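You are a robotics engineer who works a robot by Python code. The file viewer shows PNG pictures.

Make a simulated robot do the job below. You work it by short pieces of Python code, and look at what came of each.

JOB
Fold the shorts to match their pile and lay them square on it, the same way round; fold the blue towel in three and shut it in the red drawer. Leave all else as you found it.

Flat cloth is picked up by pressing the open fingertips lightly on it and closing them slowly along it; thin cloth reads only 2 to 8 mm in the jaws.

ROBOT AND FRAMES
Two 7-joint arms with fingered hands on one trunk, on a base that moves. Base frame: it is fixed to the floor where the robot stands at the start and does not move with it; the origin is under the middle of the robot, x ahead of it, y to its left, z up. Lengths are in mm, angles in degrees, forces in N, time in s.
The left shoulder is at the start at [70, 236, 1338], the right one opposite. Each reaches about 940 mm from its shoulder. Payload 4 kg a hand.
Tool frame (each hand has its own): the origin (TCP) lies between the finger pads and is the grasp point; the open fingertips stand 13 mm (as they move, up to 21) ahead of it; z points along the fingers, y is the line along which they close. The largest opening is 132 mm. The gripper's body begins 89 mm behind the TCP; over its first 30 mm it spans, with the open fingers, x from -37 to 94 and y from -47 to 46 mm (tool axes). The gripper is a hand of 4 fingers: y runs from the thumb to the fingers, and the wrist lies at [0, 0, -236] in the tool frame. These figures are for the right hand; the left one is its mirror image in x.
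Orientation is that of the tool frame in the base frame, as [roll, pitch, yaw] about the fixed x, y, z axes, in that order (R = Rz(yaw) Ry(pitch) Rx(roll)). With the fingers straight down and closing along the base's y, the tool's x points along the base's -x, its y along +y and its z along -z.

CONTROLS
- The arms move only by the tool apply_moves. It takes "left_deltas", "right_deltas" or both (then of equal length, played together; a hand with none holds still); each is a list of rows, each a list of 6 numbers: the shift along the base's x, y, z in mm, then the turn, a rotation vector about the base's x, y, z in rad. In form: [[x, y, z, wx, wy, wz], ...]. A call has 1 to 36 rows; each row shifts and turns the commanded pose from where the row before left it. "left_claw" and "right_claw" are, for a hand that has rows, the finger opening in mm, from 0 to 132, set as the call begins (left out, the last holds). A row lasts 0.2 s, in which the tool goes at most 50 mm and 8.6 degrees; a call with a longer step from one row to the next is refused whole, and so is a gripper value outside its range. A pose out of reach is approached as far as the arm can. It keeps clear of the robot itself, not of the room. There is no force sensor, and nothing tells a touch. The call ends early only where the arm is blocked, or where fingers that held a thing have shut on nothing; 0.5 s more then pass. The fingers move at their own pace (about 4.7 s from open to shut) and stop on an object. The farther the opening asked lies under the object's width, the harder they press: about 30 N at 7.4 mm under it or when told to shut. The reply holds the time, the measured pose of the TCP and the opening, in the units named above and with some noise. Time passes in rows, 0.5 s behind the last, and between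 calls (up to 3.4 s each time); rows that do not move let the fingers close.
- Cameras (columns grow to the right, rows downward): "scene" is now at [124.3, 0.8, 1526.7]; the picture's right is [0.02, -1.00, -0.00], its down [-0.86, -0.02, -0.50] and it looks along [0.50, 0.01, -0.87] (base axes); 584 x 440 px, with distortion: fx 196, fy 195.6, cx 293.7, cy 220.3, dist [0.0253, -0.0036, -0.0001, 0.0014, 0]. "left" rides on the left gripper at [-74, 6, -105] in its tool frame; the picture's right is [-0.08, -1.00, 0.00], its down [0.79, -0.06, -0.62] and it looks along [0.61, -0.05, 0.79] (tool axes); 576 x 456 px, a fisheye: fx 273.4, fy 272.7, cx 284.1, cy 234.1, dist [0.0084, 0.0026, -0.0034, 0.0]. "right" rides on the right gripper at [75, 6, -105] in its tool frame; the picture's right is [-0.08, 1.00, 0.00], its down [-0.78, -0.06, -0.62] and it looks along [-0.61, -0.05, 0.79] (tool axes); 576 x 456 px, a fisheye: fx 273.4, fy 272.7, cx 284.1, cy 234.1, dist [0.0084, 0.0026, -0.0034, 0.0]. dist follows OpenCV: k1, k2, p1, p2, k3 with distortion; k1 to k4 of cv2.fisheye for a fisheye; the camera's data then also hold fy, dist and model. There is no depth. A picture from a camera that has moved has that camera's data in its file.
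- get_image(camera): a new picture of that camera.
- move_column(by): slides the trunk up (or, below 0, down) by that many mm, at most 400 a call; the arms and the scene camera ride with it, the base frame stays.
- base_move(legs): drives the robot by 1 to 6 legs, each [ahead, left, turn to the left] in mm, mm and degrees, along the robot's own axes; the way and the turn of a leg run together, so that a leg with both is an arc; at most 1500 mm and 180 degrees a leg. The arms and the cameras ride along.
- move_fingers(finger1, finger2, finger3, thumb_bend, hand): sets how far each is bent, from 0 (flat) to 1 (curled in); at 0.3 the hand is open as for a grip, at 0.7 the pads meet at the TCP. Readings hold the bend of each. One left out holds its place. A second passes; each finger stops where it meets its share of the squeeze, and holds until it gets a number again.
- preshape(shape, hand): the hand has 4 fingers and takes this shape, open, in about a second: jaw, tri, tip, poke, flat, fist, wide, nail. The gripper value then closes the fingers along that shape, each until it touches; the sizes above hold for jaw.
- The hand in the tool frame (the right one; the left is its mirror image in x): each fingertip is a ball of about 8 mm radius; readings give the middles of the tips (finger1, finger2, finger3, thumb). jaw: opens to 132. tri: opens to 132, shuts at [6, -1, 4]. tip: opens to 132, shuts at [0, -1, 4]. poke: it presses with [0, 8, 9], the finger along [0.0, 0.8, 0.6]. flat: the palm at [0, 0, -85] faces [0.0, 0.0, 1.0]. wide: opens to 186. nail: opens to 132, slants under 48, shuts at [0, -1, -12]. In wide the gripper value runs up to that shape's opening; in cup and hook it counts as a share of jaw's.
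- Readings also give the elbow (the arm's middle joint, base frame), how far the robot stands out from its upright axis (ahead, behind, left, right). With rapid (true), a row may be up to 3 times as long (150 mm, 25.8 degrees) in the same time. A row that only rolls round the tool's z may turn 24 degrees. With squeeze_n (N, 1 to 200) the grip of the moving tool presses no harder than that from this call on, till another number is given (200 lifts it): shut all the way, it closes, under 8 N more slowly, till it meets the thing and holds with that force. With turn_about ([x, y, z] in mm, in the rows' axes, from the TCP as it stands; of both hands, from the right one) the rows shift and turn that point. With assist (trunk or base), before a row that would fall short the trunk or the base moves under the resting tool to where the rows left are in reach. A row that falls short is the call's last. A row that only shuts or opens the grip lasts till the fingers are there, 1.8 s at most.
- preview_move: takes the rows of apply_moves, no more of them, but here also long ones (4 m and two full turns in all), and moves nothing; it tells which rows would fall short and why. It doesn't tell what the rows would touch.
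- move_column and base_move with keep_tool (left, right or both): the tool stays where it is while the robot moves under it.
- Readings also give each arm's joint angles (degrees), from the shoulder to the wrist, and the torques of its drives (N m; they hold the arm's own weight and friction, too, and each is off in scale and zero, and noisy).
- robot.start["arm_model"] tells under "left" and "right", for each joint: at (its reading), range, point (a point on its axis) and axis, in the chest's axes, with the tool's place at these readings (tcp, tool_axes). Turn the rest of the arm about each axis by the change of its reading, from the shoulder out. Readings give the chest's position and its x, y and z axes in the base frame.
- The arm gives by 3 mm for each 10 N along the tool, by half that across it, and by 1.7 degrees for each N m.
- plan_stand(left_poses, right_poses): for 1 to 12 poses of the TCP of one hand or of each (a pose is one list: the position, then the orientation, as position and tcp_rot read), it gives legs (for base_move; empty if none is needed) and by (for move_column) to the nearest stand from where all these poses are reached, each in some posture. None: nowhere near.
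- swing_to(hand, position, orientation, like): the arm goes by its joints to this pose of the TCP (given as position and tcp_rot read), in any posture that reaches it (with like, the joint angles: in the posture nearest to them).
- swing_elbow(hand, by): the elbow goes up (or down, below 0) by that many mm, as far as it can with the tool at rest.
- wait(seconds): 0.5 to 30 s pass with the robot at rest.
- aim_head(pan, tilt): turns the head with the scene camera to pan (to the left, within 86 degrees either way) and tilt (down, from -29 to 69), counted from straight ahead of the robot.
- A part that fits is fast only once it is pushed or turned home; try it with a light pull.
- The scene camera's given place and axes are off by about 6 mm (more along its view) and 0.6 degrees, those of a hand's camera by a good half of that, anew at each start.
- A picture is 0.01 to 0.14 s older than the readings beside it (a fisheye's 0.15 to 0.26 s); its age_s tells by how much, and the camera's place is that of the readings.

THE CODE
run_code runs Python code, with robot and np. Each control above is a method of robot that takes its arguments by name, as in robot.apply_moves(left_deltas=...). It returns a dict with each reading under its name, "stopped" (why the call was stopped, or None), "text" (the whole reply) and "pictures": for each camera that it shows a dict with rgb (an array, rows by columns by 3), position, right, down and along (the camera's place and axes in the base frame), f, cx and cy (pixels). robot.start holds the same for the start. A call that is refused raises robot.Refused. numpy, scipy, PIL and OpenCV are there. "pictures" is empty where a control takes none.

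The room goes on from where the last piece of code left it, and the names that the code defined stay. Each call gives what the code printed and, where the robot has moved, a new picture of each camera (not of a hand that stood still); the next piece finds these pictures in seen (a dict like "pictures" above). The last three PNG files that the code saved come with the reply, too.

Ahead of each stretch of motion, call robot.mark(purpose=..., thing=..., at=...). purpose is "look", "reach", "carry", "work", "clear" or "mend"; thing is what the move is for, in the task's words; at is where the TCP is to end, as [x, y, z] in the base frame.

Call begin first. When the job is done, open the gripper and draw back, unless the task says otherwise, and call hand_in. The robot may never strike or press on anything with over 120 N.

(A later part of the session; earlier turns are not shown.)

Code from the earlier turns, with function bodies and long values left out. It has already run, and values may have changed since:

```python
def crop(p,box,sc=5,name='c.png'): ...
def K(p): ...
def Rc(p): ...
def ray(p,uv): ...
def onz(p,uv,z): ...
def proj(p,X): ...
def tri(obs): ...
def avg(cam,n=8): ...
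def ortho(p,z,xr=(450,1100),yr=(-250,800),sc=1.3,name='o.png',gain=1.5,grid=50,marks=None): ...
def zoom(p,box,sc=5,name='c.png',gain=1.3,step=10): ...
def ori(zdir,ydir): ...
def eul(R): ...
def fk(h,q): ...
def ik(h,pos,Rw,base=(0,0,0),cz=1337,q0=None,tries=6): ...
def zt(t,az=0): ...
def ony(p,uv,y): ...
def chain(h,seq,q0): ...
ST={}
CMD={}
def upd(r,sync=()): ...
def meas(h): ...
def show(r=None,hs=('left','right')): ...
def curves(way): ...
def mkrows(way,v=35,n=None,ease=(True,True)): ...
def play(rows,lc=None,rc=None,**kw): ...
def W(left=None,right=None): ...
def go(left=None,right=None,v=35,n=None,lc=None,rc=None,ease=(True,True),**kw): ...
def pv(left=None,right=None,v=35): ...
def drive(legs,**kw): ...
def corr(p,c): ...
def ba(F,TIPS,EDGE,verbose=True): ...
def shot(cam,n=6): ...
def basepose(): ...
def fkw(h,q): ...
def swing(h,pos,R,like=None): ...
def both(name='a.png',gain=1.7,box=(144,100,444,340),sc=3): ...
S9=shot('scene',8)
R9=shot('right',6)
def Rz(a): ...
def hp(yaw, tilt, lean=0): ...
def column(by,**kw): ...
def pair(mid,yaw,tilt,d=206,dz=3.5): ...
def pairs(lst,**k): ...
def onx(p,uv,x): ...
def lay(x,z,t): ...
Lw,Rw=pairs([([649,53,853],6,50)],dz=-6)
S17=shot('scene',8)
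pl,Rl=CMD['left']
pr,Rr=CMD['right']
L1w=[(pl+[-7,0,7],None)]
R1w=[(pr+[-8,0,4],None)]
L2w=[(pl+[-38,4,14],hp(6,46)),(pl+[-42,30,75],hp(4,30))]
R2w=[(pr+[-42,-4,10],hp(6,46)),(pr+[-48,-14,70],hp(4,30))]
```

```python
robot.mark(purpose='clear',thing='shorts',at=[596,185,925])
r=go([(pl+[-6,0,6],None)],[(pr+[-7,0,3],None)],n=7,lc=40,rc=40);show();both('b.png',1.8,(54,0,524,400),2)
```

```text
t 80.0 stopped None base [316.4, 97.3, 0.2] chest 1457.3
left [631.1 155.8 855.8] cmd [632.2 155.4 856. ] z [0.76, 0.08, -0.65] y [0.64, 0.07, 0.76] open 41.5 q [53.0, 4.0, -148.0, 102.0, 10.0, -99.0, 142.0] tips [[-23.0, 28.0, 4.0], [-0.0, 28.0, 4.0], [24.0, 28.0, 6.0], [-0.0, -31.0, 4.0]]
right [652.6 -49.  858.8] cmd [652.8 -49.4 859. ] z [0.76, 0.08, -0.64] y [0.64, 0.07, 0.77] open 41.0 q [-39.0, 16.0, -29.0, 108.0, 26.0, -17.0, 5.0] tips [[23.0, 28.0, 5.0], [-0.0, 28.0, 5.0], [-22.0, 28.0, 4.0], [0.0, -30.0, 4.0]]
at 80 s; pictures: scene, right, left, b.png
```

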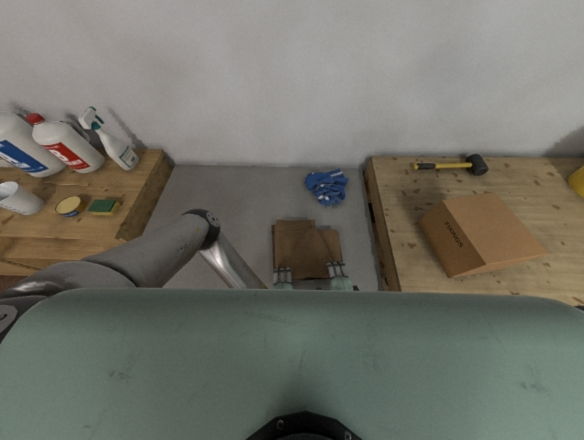

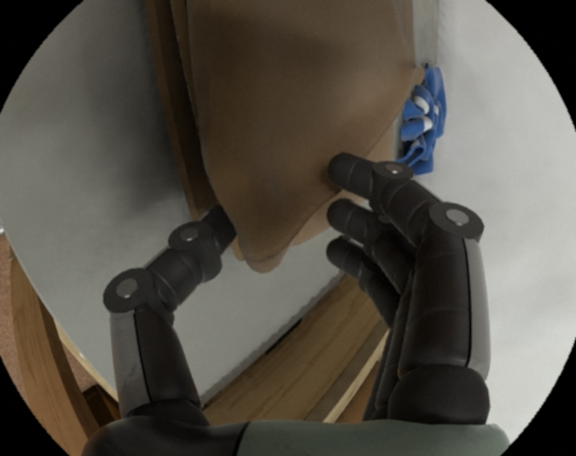

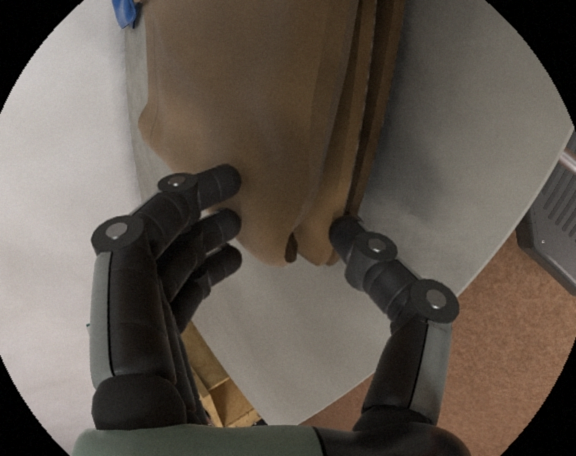

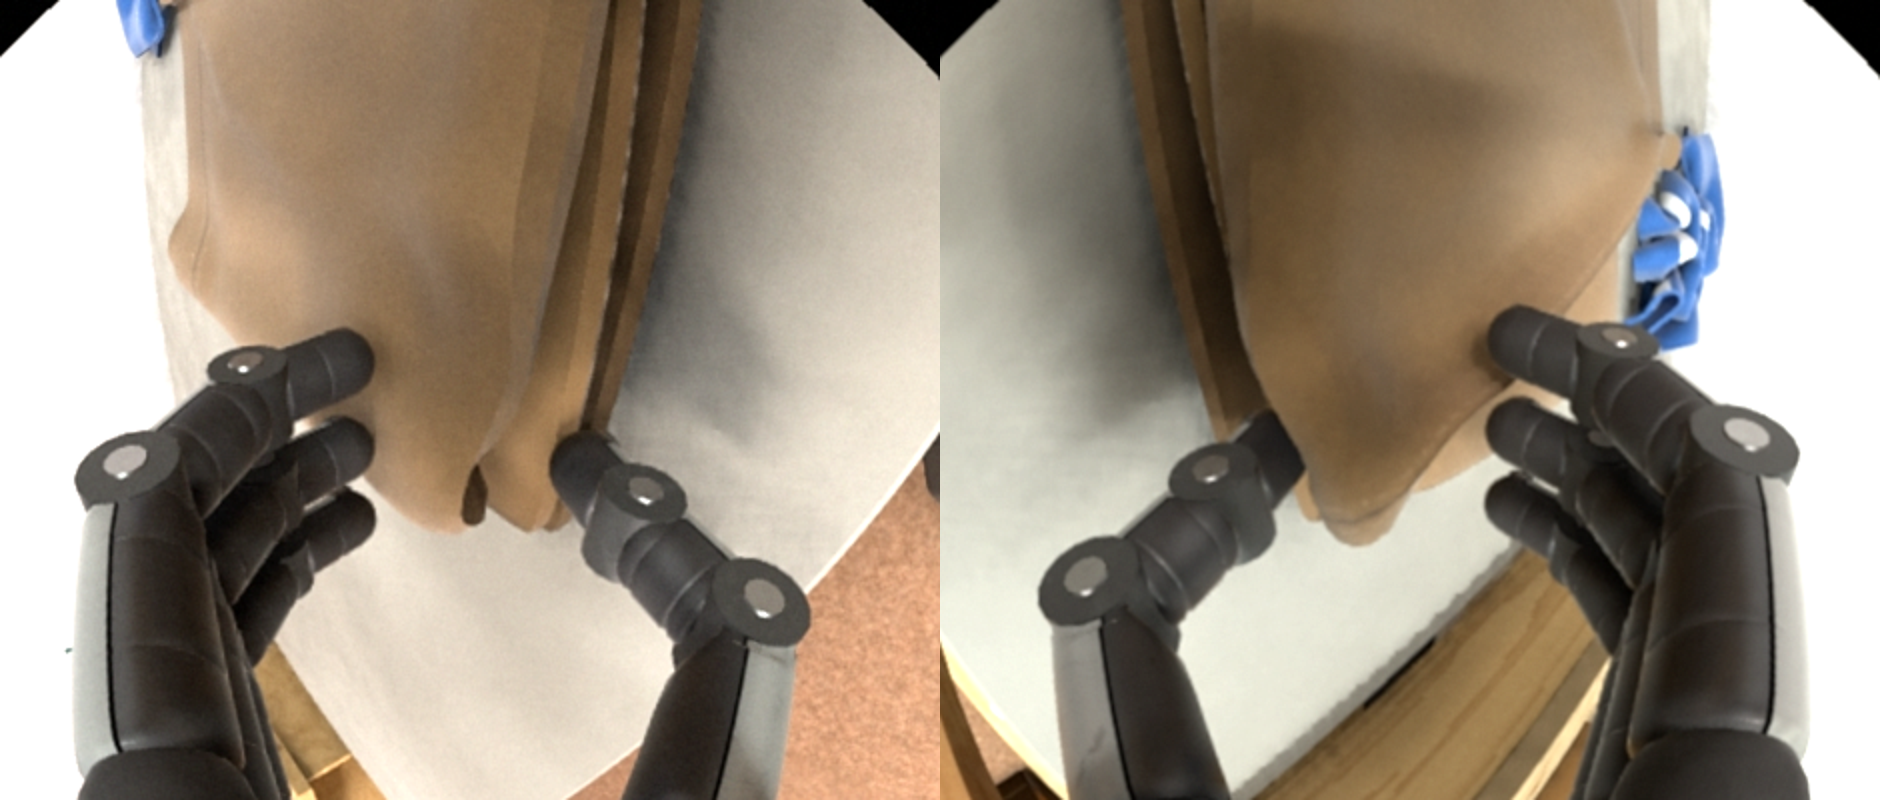

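```python
r=go([(pl+[-30,6,20],hp(6,46)),(pl+[-40,40,85],hp(4,30))],[(pr+[-38,-4,7],hp(6,46)),(pr+[-46,-14,78],hp(4,30))],v=18);show()
S18=shot('scene',12);L18=shot('left',5);R18=shot('right',5)
ortho(S18,835,(560,1020),(-200,300),2,'a.png',2.0)
zoom(L18,(60,0,420,300),3,'b.png',1.8,20);zoom(R18,(160,0,520,300),3,'c.png',1.8,20)
```

```text
t 82.2 stopped None base [316.4, 97.3, 0.2] chest 1457.1
left [597.9 196.4 934.4] cmd [598.2 195.4 935. ] z [0.5, 0.04, -0.87] y [0.86, 0.06, 0.5] open 39.8 q [51.0, 34.0, -125.0, 129.0, 2.0, -92.0, 120.0] tips [[-23.0, 28.0, 4.0], [-0.0, 28.0, 4.0], [24.0, 28.0, 6.0], [-0.0, -28.0, 3.0]]
right [613.2 -62.4 934. ] cmd [613.8 -63.4 934. ] z [0.5, 0.04, -0.87] y [0.86, 0.06, 0.5] open 40.9 q [-43.0, 14.0, -28.0, 132.0, 37.0, -53.0, -14.0] tips [[23.0, 28.0, 5.0], [-0.0, 28.0, 5.0], [-22.0, 28.0, 4.0], [0.0, -30.0, 4.0]]
at 82 s; pictures: scene, right, left, a.png, b.png, c.png
```

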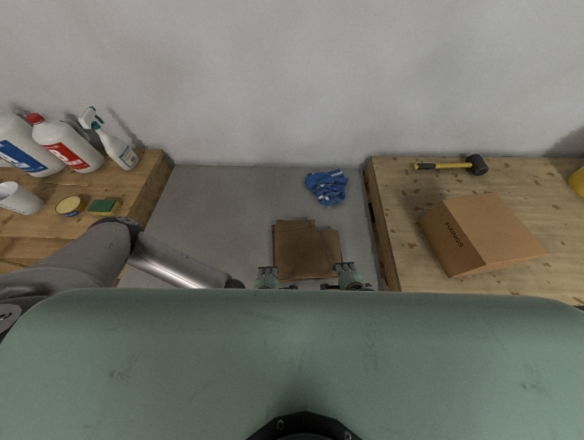

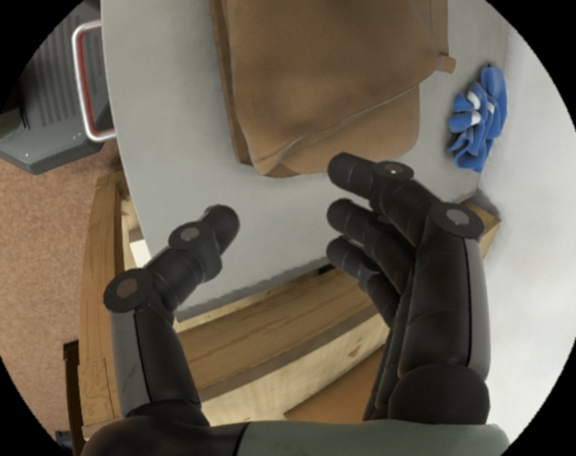

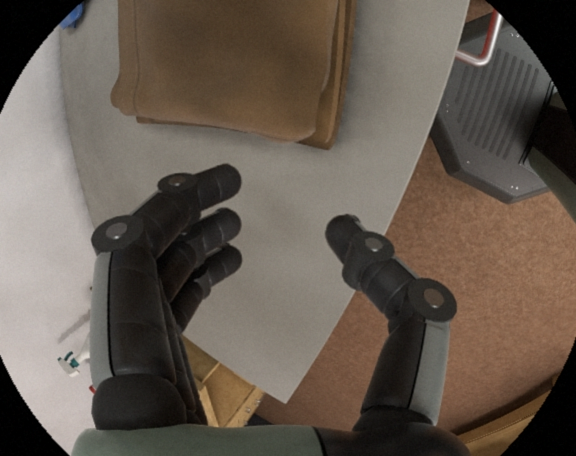

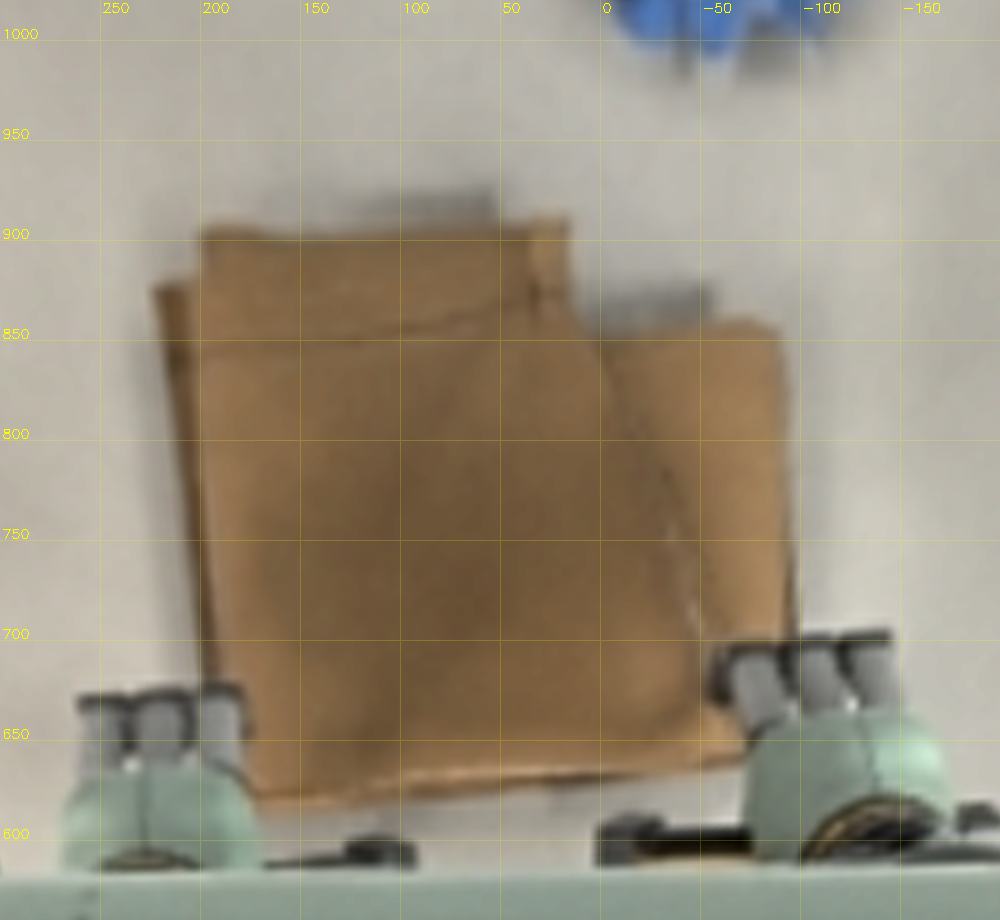

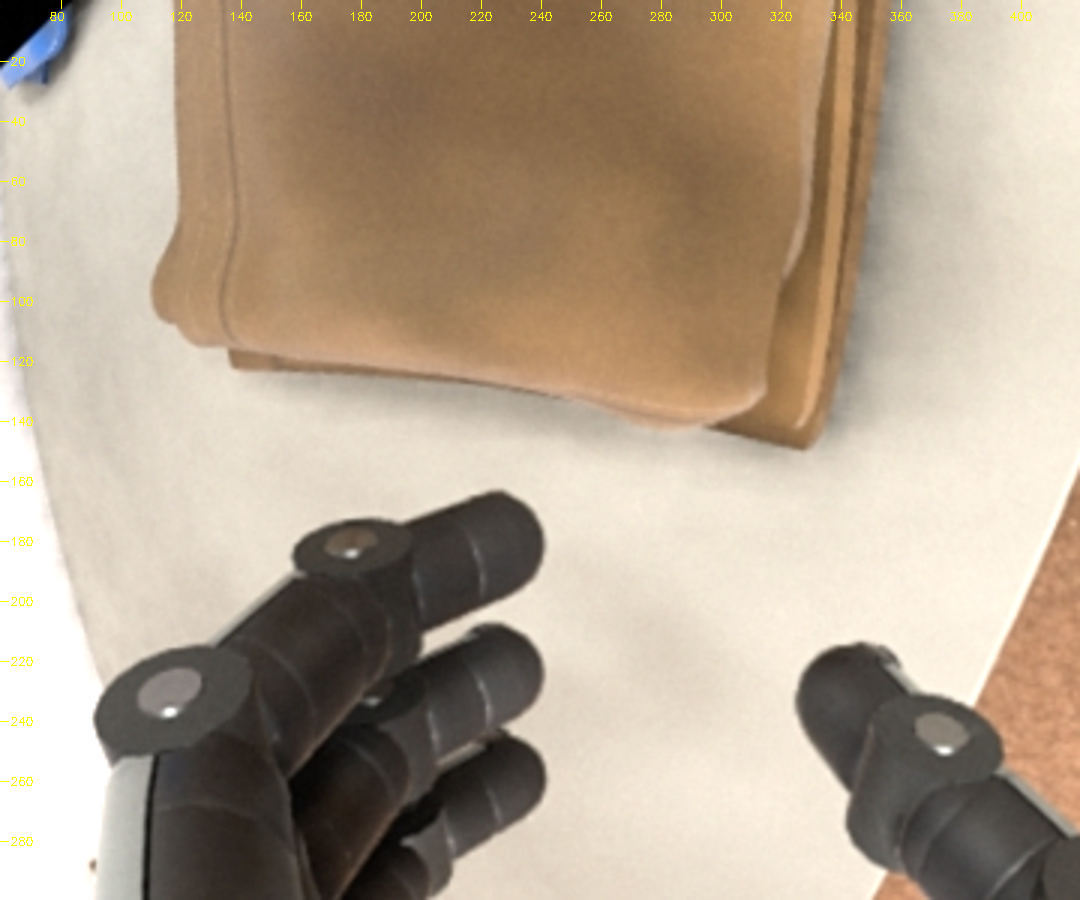

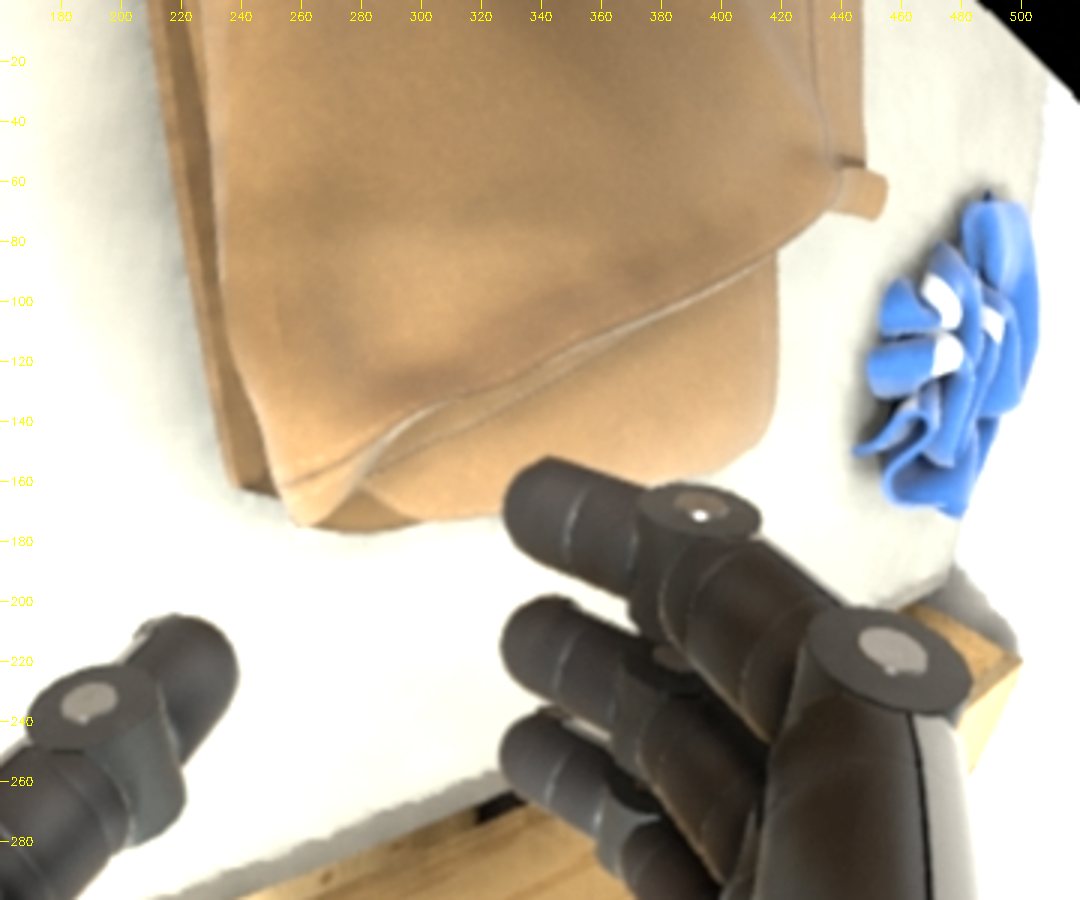

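```python
def sp(p,xy,z): return proj(p,[[xy[0],xy[1],z]])[0]
print('waist out',*tri([(R18,(453,72)),(S18,sp(S18,(911,16),835))]))
print('waist in',*tri([(L18,(111,98)),(S18,sp(S18,(906,190),835))]))
print('hem out',*tri([(R18,(416,143)),(S18,sp(S18,(855,-86),835))]))
print('seam',*tri([(L18,(136,112)),(S18,sp(S18,(842,196),835))]))
zoom(S18,(295,162,357,214),20,'a.png',1.7,5)
zoom(R15 if 'R15' in globals() else R9,(170,315,340,430),7,'b.png',1.6,10)
zoom(S9,(378,168,458,232),16,'c.png',1.7,5)
```

```text
waist out [900.1  20.6 852.5] [array([0.2, 2.3]), array([-0.6,  0.1])]
waist in [890.7 185.2 862.2] [array([0.2, 1.3]), array([ 0.4, -0.1])]
hem out [852.6 -79.1 841.2] [array([-0.8,  4.4]), array([-1.2, -0.2])]
seam [827.3 192.9 864.2] [array([-0.1, -0.5]), array([-0.1,  0. ])]
at 82 s; pictures: a.png, b.png, c.png
```

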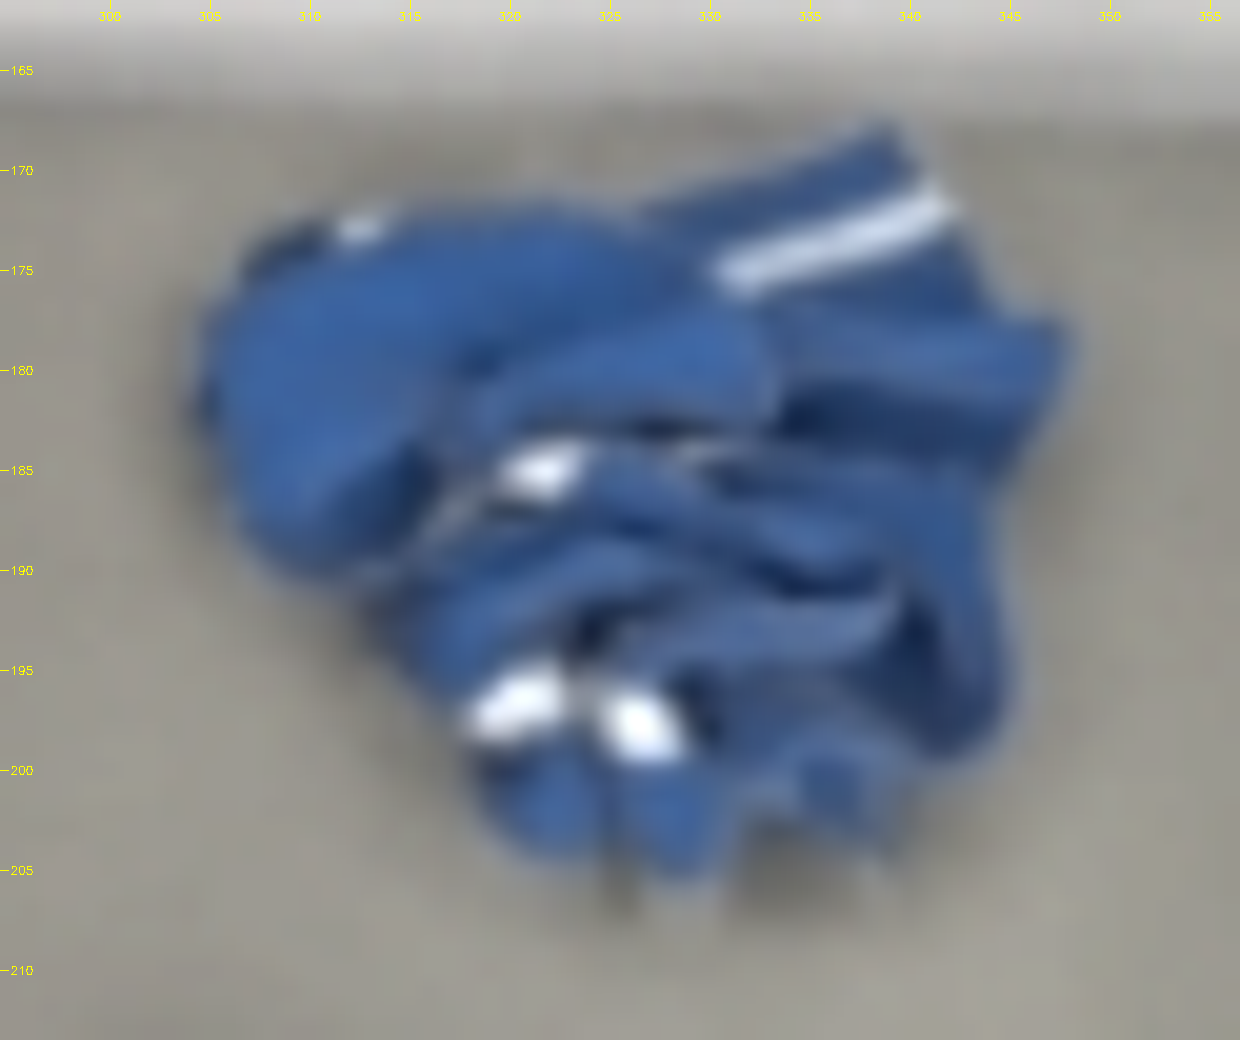

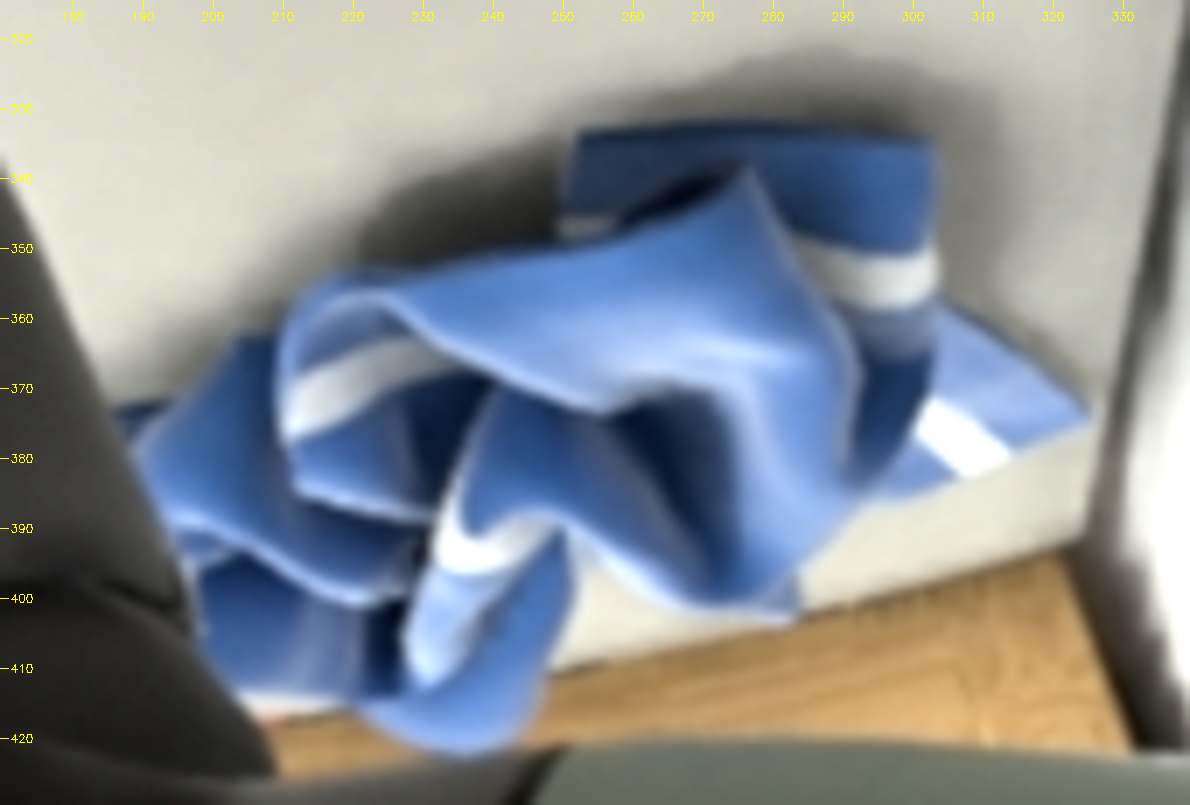

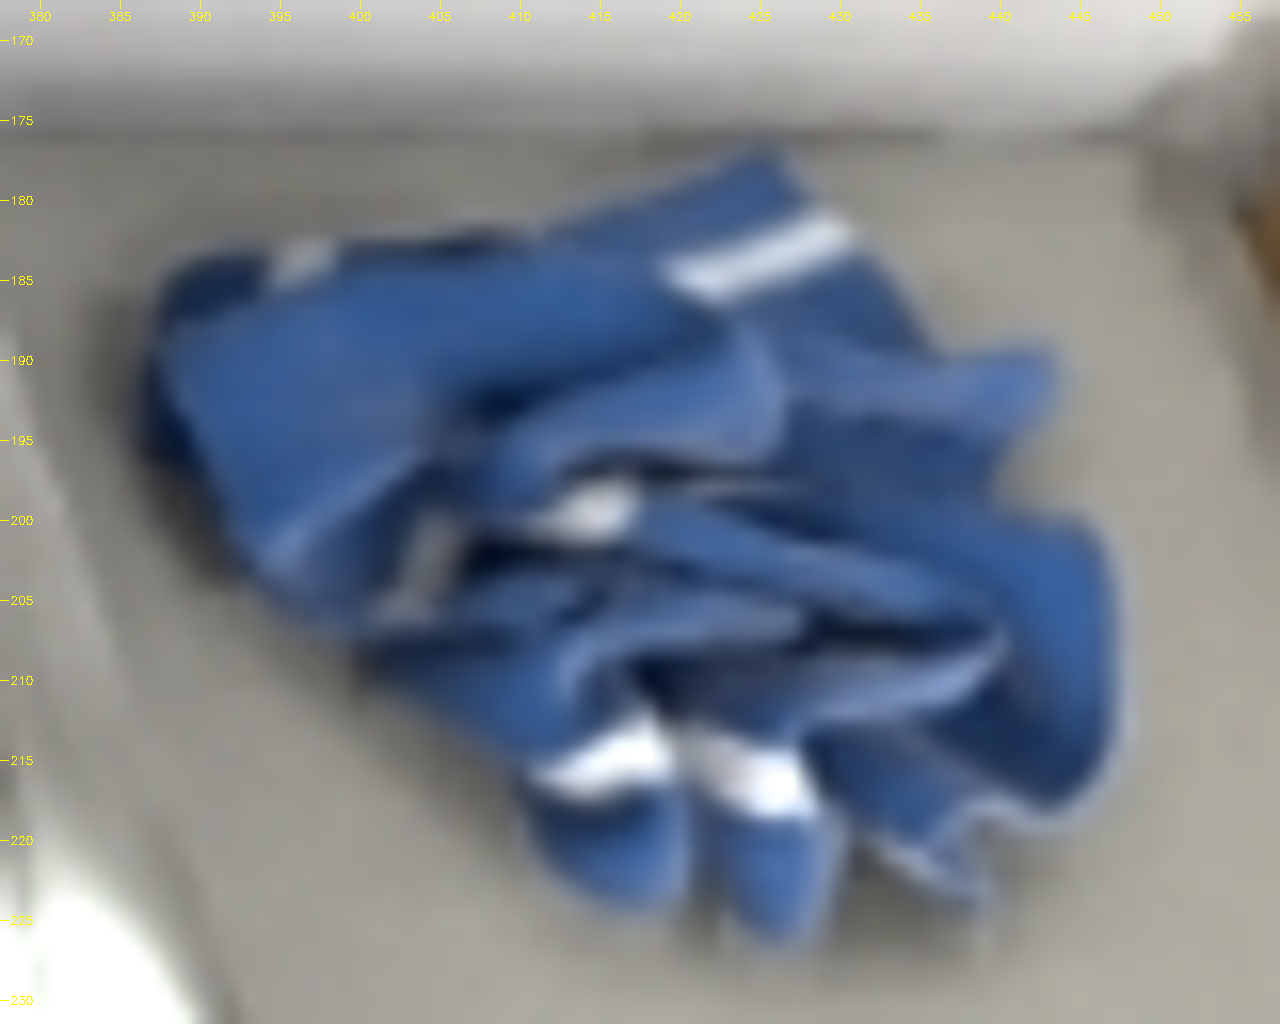

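```python
print(onz(S18,[(339,167.5),(305,182),(338.5,204.5)],802))
Lw=[([720,250,1010],hp(3,28)),([885,235,1075],hp(0,30))];Rw=[([740,-70,1015],hp(45,15,18)),([850,-75,1085],hp(90,0,25))]
pv(Lw,Rw,v=40)
chain('left',[(p,R,basepose(),1458) for p,R in Lw],ST['left_joint angles']);chain('right',[(p,R,basepose(),1458) for p,R in Rw],ST['right_joint angles'])
```

```text
[[1285.5 -139.8  802. ]
 [1171.7   59.8  802. ]
 [1021.9 -115.1  802. ]]
14 rows: every row is in reach
left fingertips at the last pose, as now bent (base frame): [[911.0, 213.0, 1084.0], [911.0, 236.0, 1084.0], [911.0, 259.0, 1084.0], [861.0, 236.0, 1057.0]]
right fingertips at the last pose, as now bent (base frame): [[831.0, -47.0, 1071.0], [852.0, -47.0, 1081.0], [872.0, -47.0, 1090.0], [851.0, -105.0, 1082.0]]
left [720, 250, 1010] 0.0 [ 17.  42. -75. 132.  57. -89.  24.] [ 476.  546. 1196.]
left [885, 235, 1075] 0.0 [ 18.  16. -40. 113.  52. -95.  -9.] [ 515.  410. 1143.]
right [740, -70, 1015] 0.0 [ -7.  26. -33. 130.  18. -94. -19.] [ 379. -277. 1139.]
right [850, -75, 1085] 0.0 [   5.    6.  -14.  122.    4. -101.  -78.] [ 453. -166. 1117.]
at 82 s; pictures: scene
```

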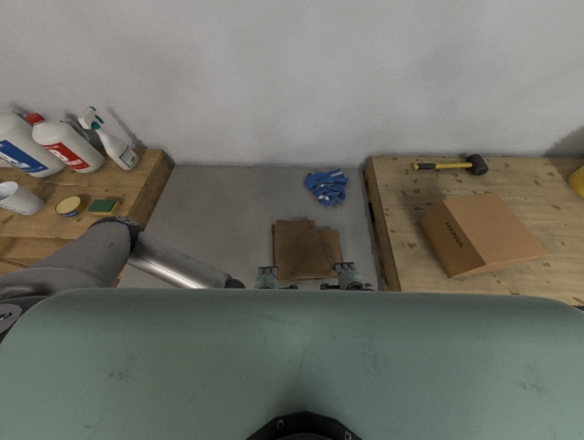

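```python
robot.mark(purpose='reach',thing='blue towel',at=[1040,-70,985])
Lw=[([720,235,975],hp(3,24)),([885,235,985],hp(0,20))];Rw=[([740,-70,975],hp(45,13,14)),([870,-72,985],hp(90,0,18))]
r=go(Lw,Rw,v=42,lc=70,rc=110);show()
r=drive([[170,5,0]]);show()
S19=shot('scene',10);R19=shot('right',6)
zoom(R19,(130,20,450,280),4,'a.png',1.5,20)
```

```text
t 85.6 stopped None base [316.4, 97.3, 0.2] chest 1457.2
left [884.2 235.8 985. ] cmd [885. 235. 985.] z [0.34, -0.0, -0.94] y [0.94, 0.0, 0.34] open 69.0 q [9.0, 4.0, -19.0, 102.0, 9.0, -90.0, 10.0] tips [[-23.0, 42.0, 5.0], [0.0, 44.0, 5.0], [24.0, 43.0, 5.0], [-0.0, -44.0, 4.0]]
right [869.2 -71.3 985. ] cmd [870. -72. 985.] z [0.31, -0.0, -0.95] y [-0.0, 1.0, -0.0] open 109.8 q [9.0, 6.0, -22.0, 104.0, 36.0, -93.0, -102.0] tips [[23.0, 62.0, 6.0], [-0.0, 63.0, 7.0], [-24.0, 63.0, 5.0], [-1.0, -65.0, 4.0]]
t 87.8 stopped None base [479.1, 100.0, 0.4] chest 1457.0
left [1046.9  241.9  984.5] cmd [1046.9  241.9  984.5] z [0.34, -0.0, -0.94] y [0.94, 0.01, 0.34] open 69.0 q [9.0, 4.0, -19.0, 102.0, 9.0, -90.0, 10.0] tips [[-23.0, 42.0, 5.0], [0.0, 44.0, 5.0], [24.0, 43.0, 5.0], [-0.0, -44.0, 4.0]]
right [1032.5  -64.5  984.4] cmd [1032.5  -64.5  984.4] z [0.31, -0.0, -0.95] y [-0.0, 1.0, -0.0] open 109.8 q [9.0, 6.0, -23.0, 104.0, 36.0, -93.0, -102.0] tips [[23.0, 62.0, 6.0], [-0.0, 63.0, 7.0], [-24.0, 63.0, 5.0], [-1.0, -65.0, 4.0]]
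at 88 s; pictures: scene, right, left, a.png
```

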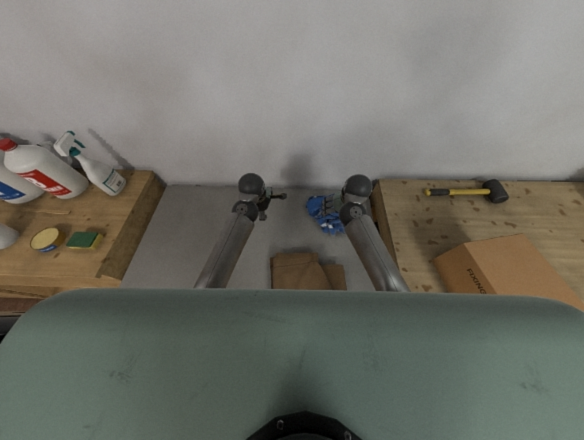

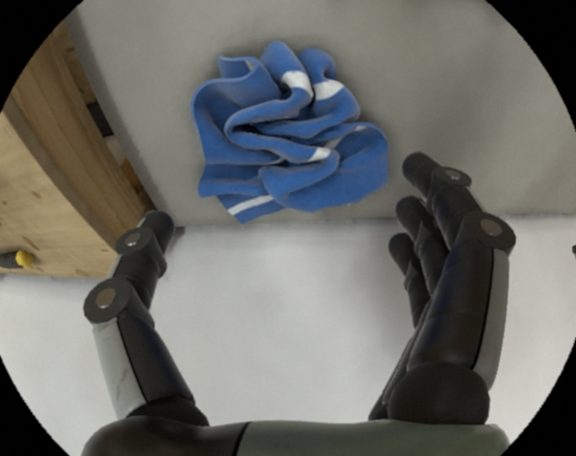

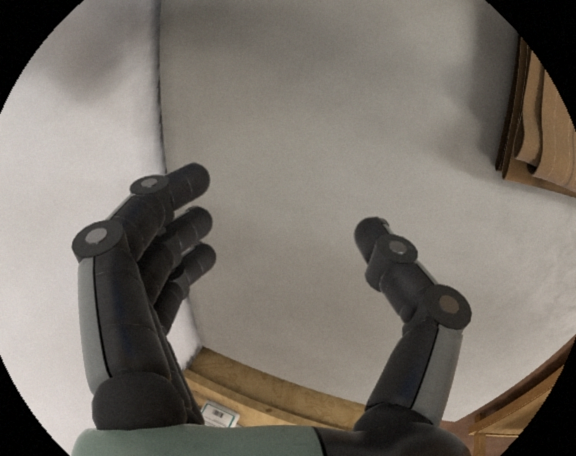

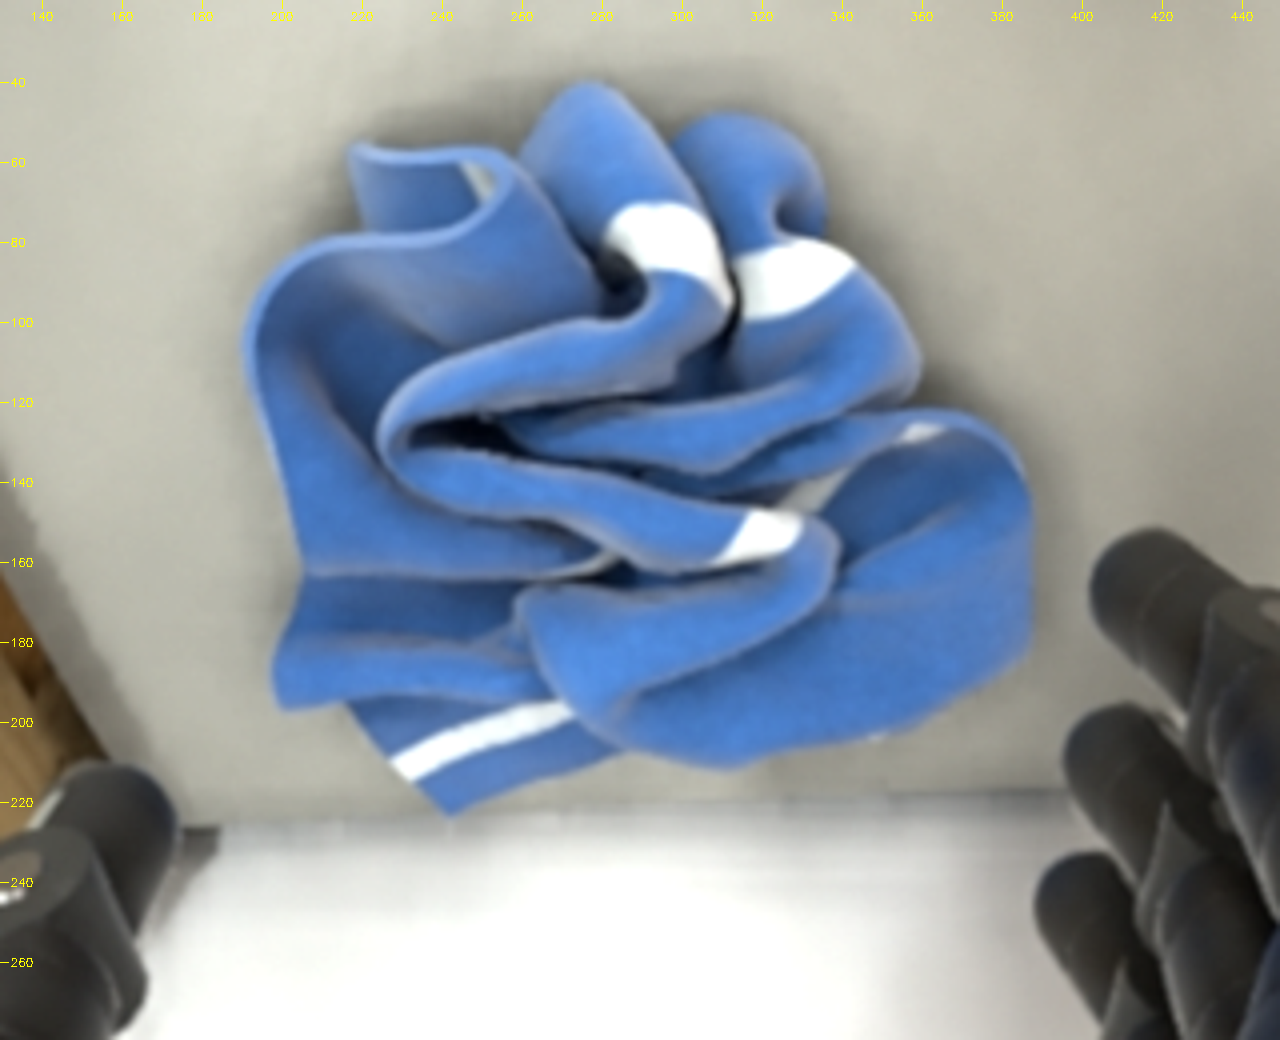

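```python
pts={'C3':[(R19,(217,56)),(S9,(439,224)),(S18,(338.5,204.5)),(R18,(445,150))],
'P1':[(R19,(256,63)),(R18,(466,139))],
'P3':[(R19,(200,88)),(S9,(443,218.5)),(R18,(454,163))],
'P5':[(R19,(205,162)),(S9,(446,201)),(R18,(480,171))],
'P6':[(R19,(199,195)),(S9,(443,190)),(S18,(347.5,178))],
'stripeC1':[(R19,(230,212)),(S9,(430.5,181.5)),(S18,(342,171.7)),(R9,(310,381))],
'C1':[(R19,(242,223)),(S9,(425.5,176.3)),(S18,(339,167.5)),(R9,(325,374))],
'C2':[(R9,(252,333)),(S9,(386.5,196))],
'C2fold':[(R9,(303,335)),(S9,(388.5,185))],
'bump1':[(R19,(277,40)),(S9,(426,227)),(S18,(328.5,205.7)),(R18,(449,123))],
'bump1 stripe':[(R19,(296,79)),(S9,(425.5,216)),(S18,(326.5,197.5)),(R18,(475,117))],
'mid stripe':[(R19,(320,153)),(S9,(414.5,199.5)),(S18,(321.5,185)),(R18,(490,106))],
'ridge':[(R19,(225,128)),(S9,(440,207)),(S18,(339,191.5))]}
TP={}
for k,v in pts.items():
    X_,e=tri(v);TP[k]=X_;print(k,X_,[a.tolist() for a in e])
print('wall',onz(R19,[(200,225),(300,221),(390,217)],798))
ortho(R19,830,(960,1320),(-230,130),3.2,'a.png',1.5)
zoom(R18,(430,55,520,180),9,'b.png',1.3,10)
```

```text
C3 [1015.2 -114.8  807.7] [[7.1, 6.1], [-0.3, 1.6], [0.2, 0.4], [1.4, 3.3]]
P1 [1008.9  -79.2  841.1] [[4.0, 0.2], [-0.5, 1.8]]
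P3 [1039.5 -136.1  816.8] [[5.4, 3.6], [0.5, 1.0], [-0.2, 1.7]]
P5 [1105.3 -145.6  850. ] [[0.8, 2.9], [-0.5, 0.8], [0.1, 0.9]]
P6 [1183.5 -177.6  823.7] [[3.0, 3.6], [-0.3, 0.9], [0.7, 0.3]]
stripeC1 [1246.7 -154.2  804.7] [[0.7, 3.8], [-0.3, 1.2], [0.2, 0.4], [1.1, 0.1]]
C1 [1277.7 -140.5  804.9] [[1.2, 4.4], [-0.4, 1.3], [0.3, 0.6], [1.4, 0.0]]
C2 [1165.8   63.3  801.8] [[1.6, 1.5], [-0.4, 0.5]]
C2fold [1230.2   40.9  807.3] [[-0.6, -0.4], [0.1, -0.2]]
bump1 [1004.6  -61.6  807.8] [[4.3, 5.5], [0.2, 0.7], [0.1, 0.8], [0.8, 1.7]]
bump1 stripe [1032.7  -46.   842.4] [[6.7, 7.9], [-0.5, 1.5], [-0.4, 0.5], [0.5, 5.1]]
mid stripe [1118.2  -24.8  837.2] [[3.8, 5.2], [-1.6, 1.3], [-0.4, 0.5], [0.8, 5.5]]
ridge [1073.9 -116.   845.7] [[3.4, 6.2], [0.0, 1.6], [0.4, -0.1]]
wall [[1273.7 -213.3  798. ]
 [1278.1  -49.9  798. ]
 [1278.5   99.4  798. ]]
at 88 s; pictures: a.png, b.png
```

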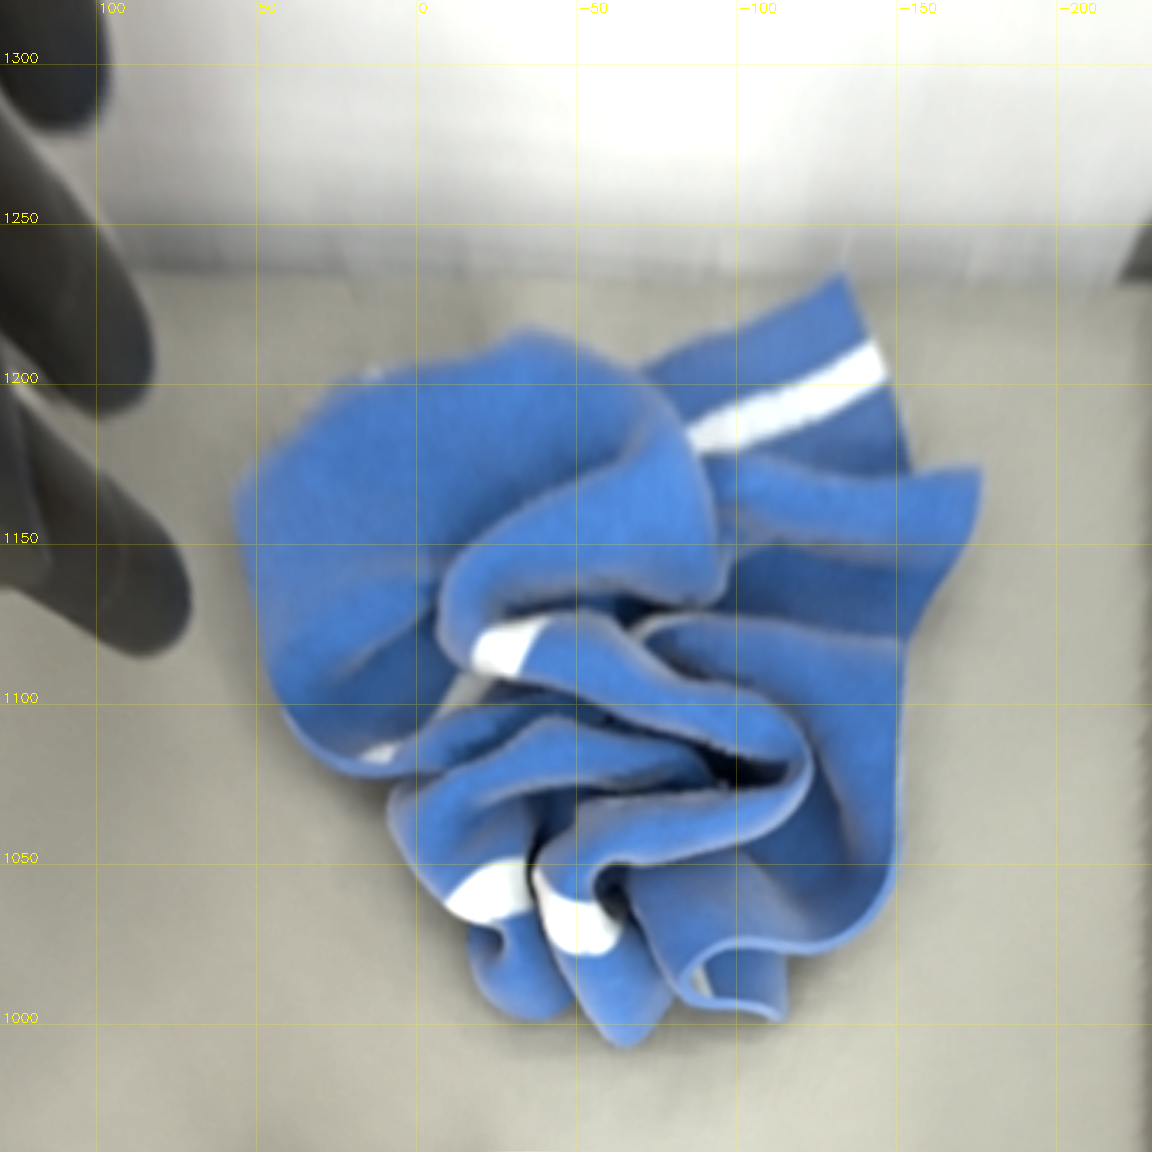

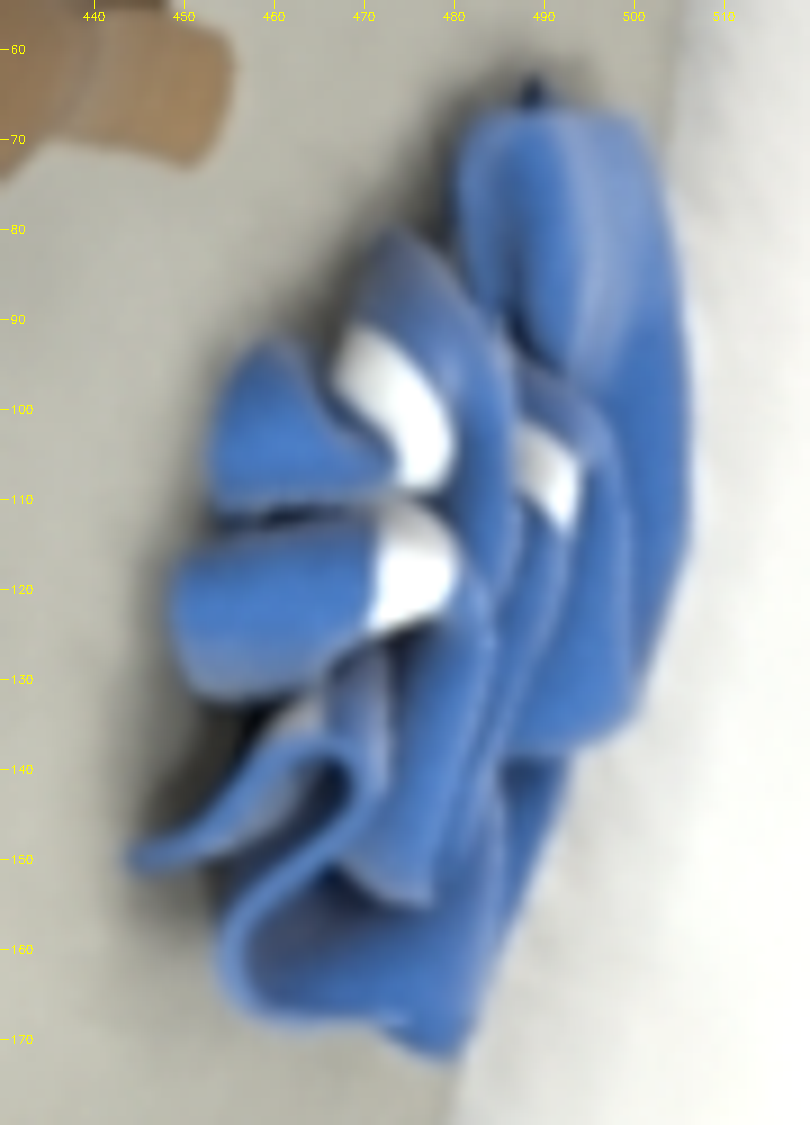

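```python
zoom(S19,(280,172,400,215),10,'a.png',1.5,10)
print(onz(S19,[(300,184.3),(330,184.6),(200,184)],798), onz(R19,[(242,223),(230,212),(215,195),(285,207)],803))
B2=(524,115,0)
chain('right',[([1150,-110,1000],hp(90,0,20),B2,1457),([1222,-138,1015],hp(90,0,14),B2,1457),([1222,-138,865],hp(90,0,14),B2,1307),([1232,-140,812],hp(90,0,2),B2,1307)],ST['right_joint angles'])
```

```text
[[1320.2   94.6  798. ]
 [1321.2  -72.8  798. ]
 [1309.5  657.4  798. ]] [[1268.6 -140.9  803. ]
 [1239.7 -153.9  803. ]
 [1200.4 -167.   803. ]
 [1235.8  -71.5  803. ]]
right [1150, -110, 1000] 0.0 [  17.    0.   -7.   92.   29.  -89. -112.] [ 728. -116. 1135.]
right [1222, -138, 1015] 0.0 [  34.   -0.   -2.   71.   25.  -91. -113.] [ 816. -116. 1187.]
right [1222, -138, 865] 0.0 [  34.   -0.   -2.   71.   25.  -90. -113.] [ 816. -116. 1037.]
right [1232, -140, 812] 0.0 [  47.   -1.    1.   41.   19.  -86. -109.] [ 871. -115. 1093.]
at 88 s; pictures: a.png
```

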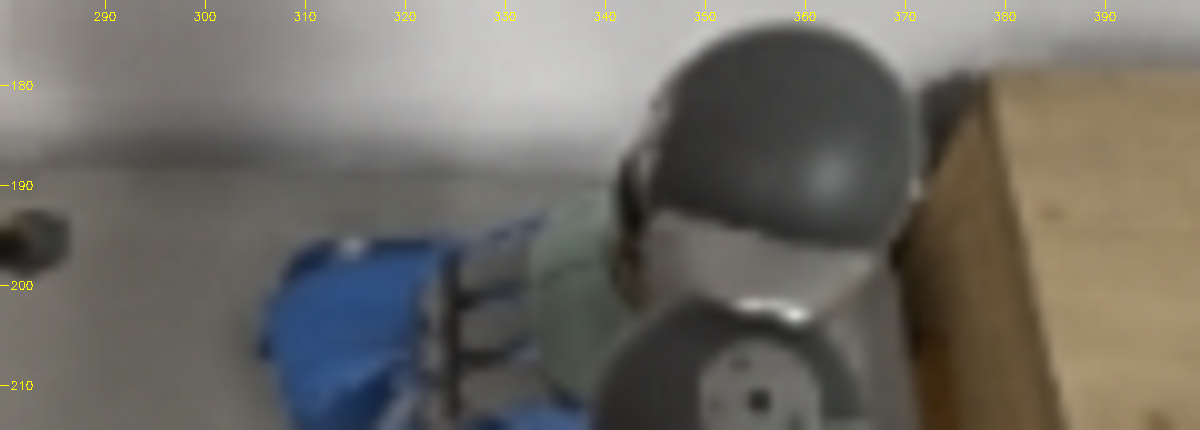

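```python
robot.mark(purpose='reach',thing='blue towel',at=[1215,-142,870])
r=drive([[45,15,0]])
r=go(left=[([1040,330,1040],hp(0,35))],right=[([1215,-145,1022],hp(90,0,13))],v=35,rc=50)
r=column(-150);show()
R20=shot('right',6);ortho(R20,802,(1130,1320),(-240,-20),5,'a.png',1.6,25)
```

```text
t 93.3 stopped None base [524.3, 117.8, 0.3] chest 1307.6
left [1038.2  329.5  892.3] cmd [1038.2  329.5  892.3] z [0.57, -0.0, -0.82] y [0.82, -0.0, 0.57] open 69.0 q [-10.0, 6.0, -6.0, 126.0, -6.0, -81.0, 14.0] tips [[-23.0, 42.0, 5.0], [0.0, 44.0, 5.0], [24.0, 43.0, 5.0], [-0.0, -44.0, 4.0]]
right [1212.4 -145.6  873.3] cmd [1212.4 -145.6  873.3] z [0.22, -0.0, -0.97] y [-0.0, 1.0, -0.0] open 49.9 q [33.0, 1.0, -2.0, 74.0, 26.0, -94.0, -114.0] tips [[24.0, 33.0, 5.0], [-0.0, 33.0, 5.0], [-23.0, 33.0, 4.0], [-0.0, -36.0, 3.0]]
at 93 s; pictures: scene, right, left, a.png
```

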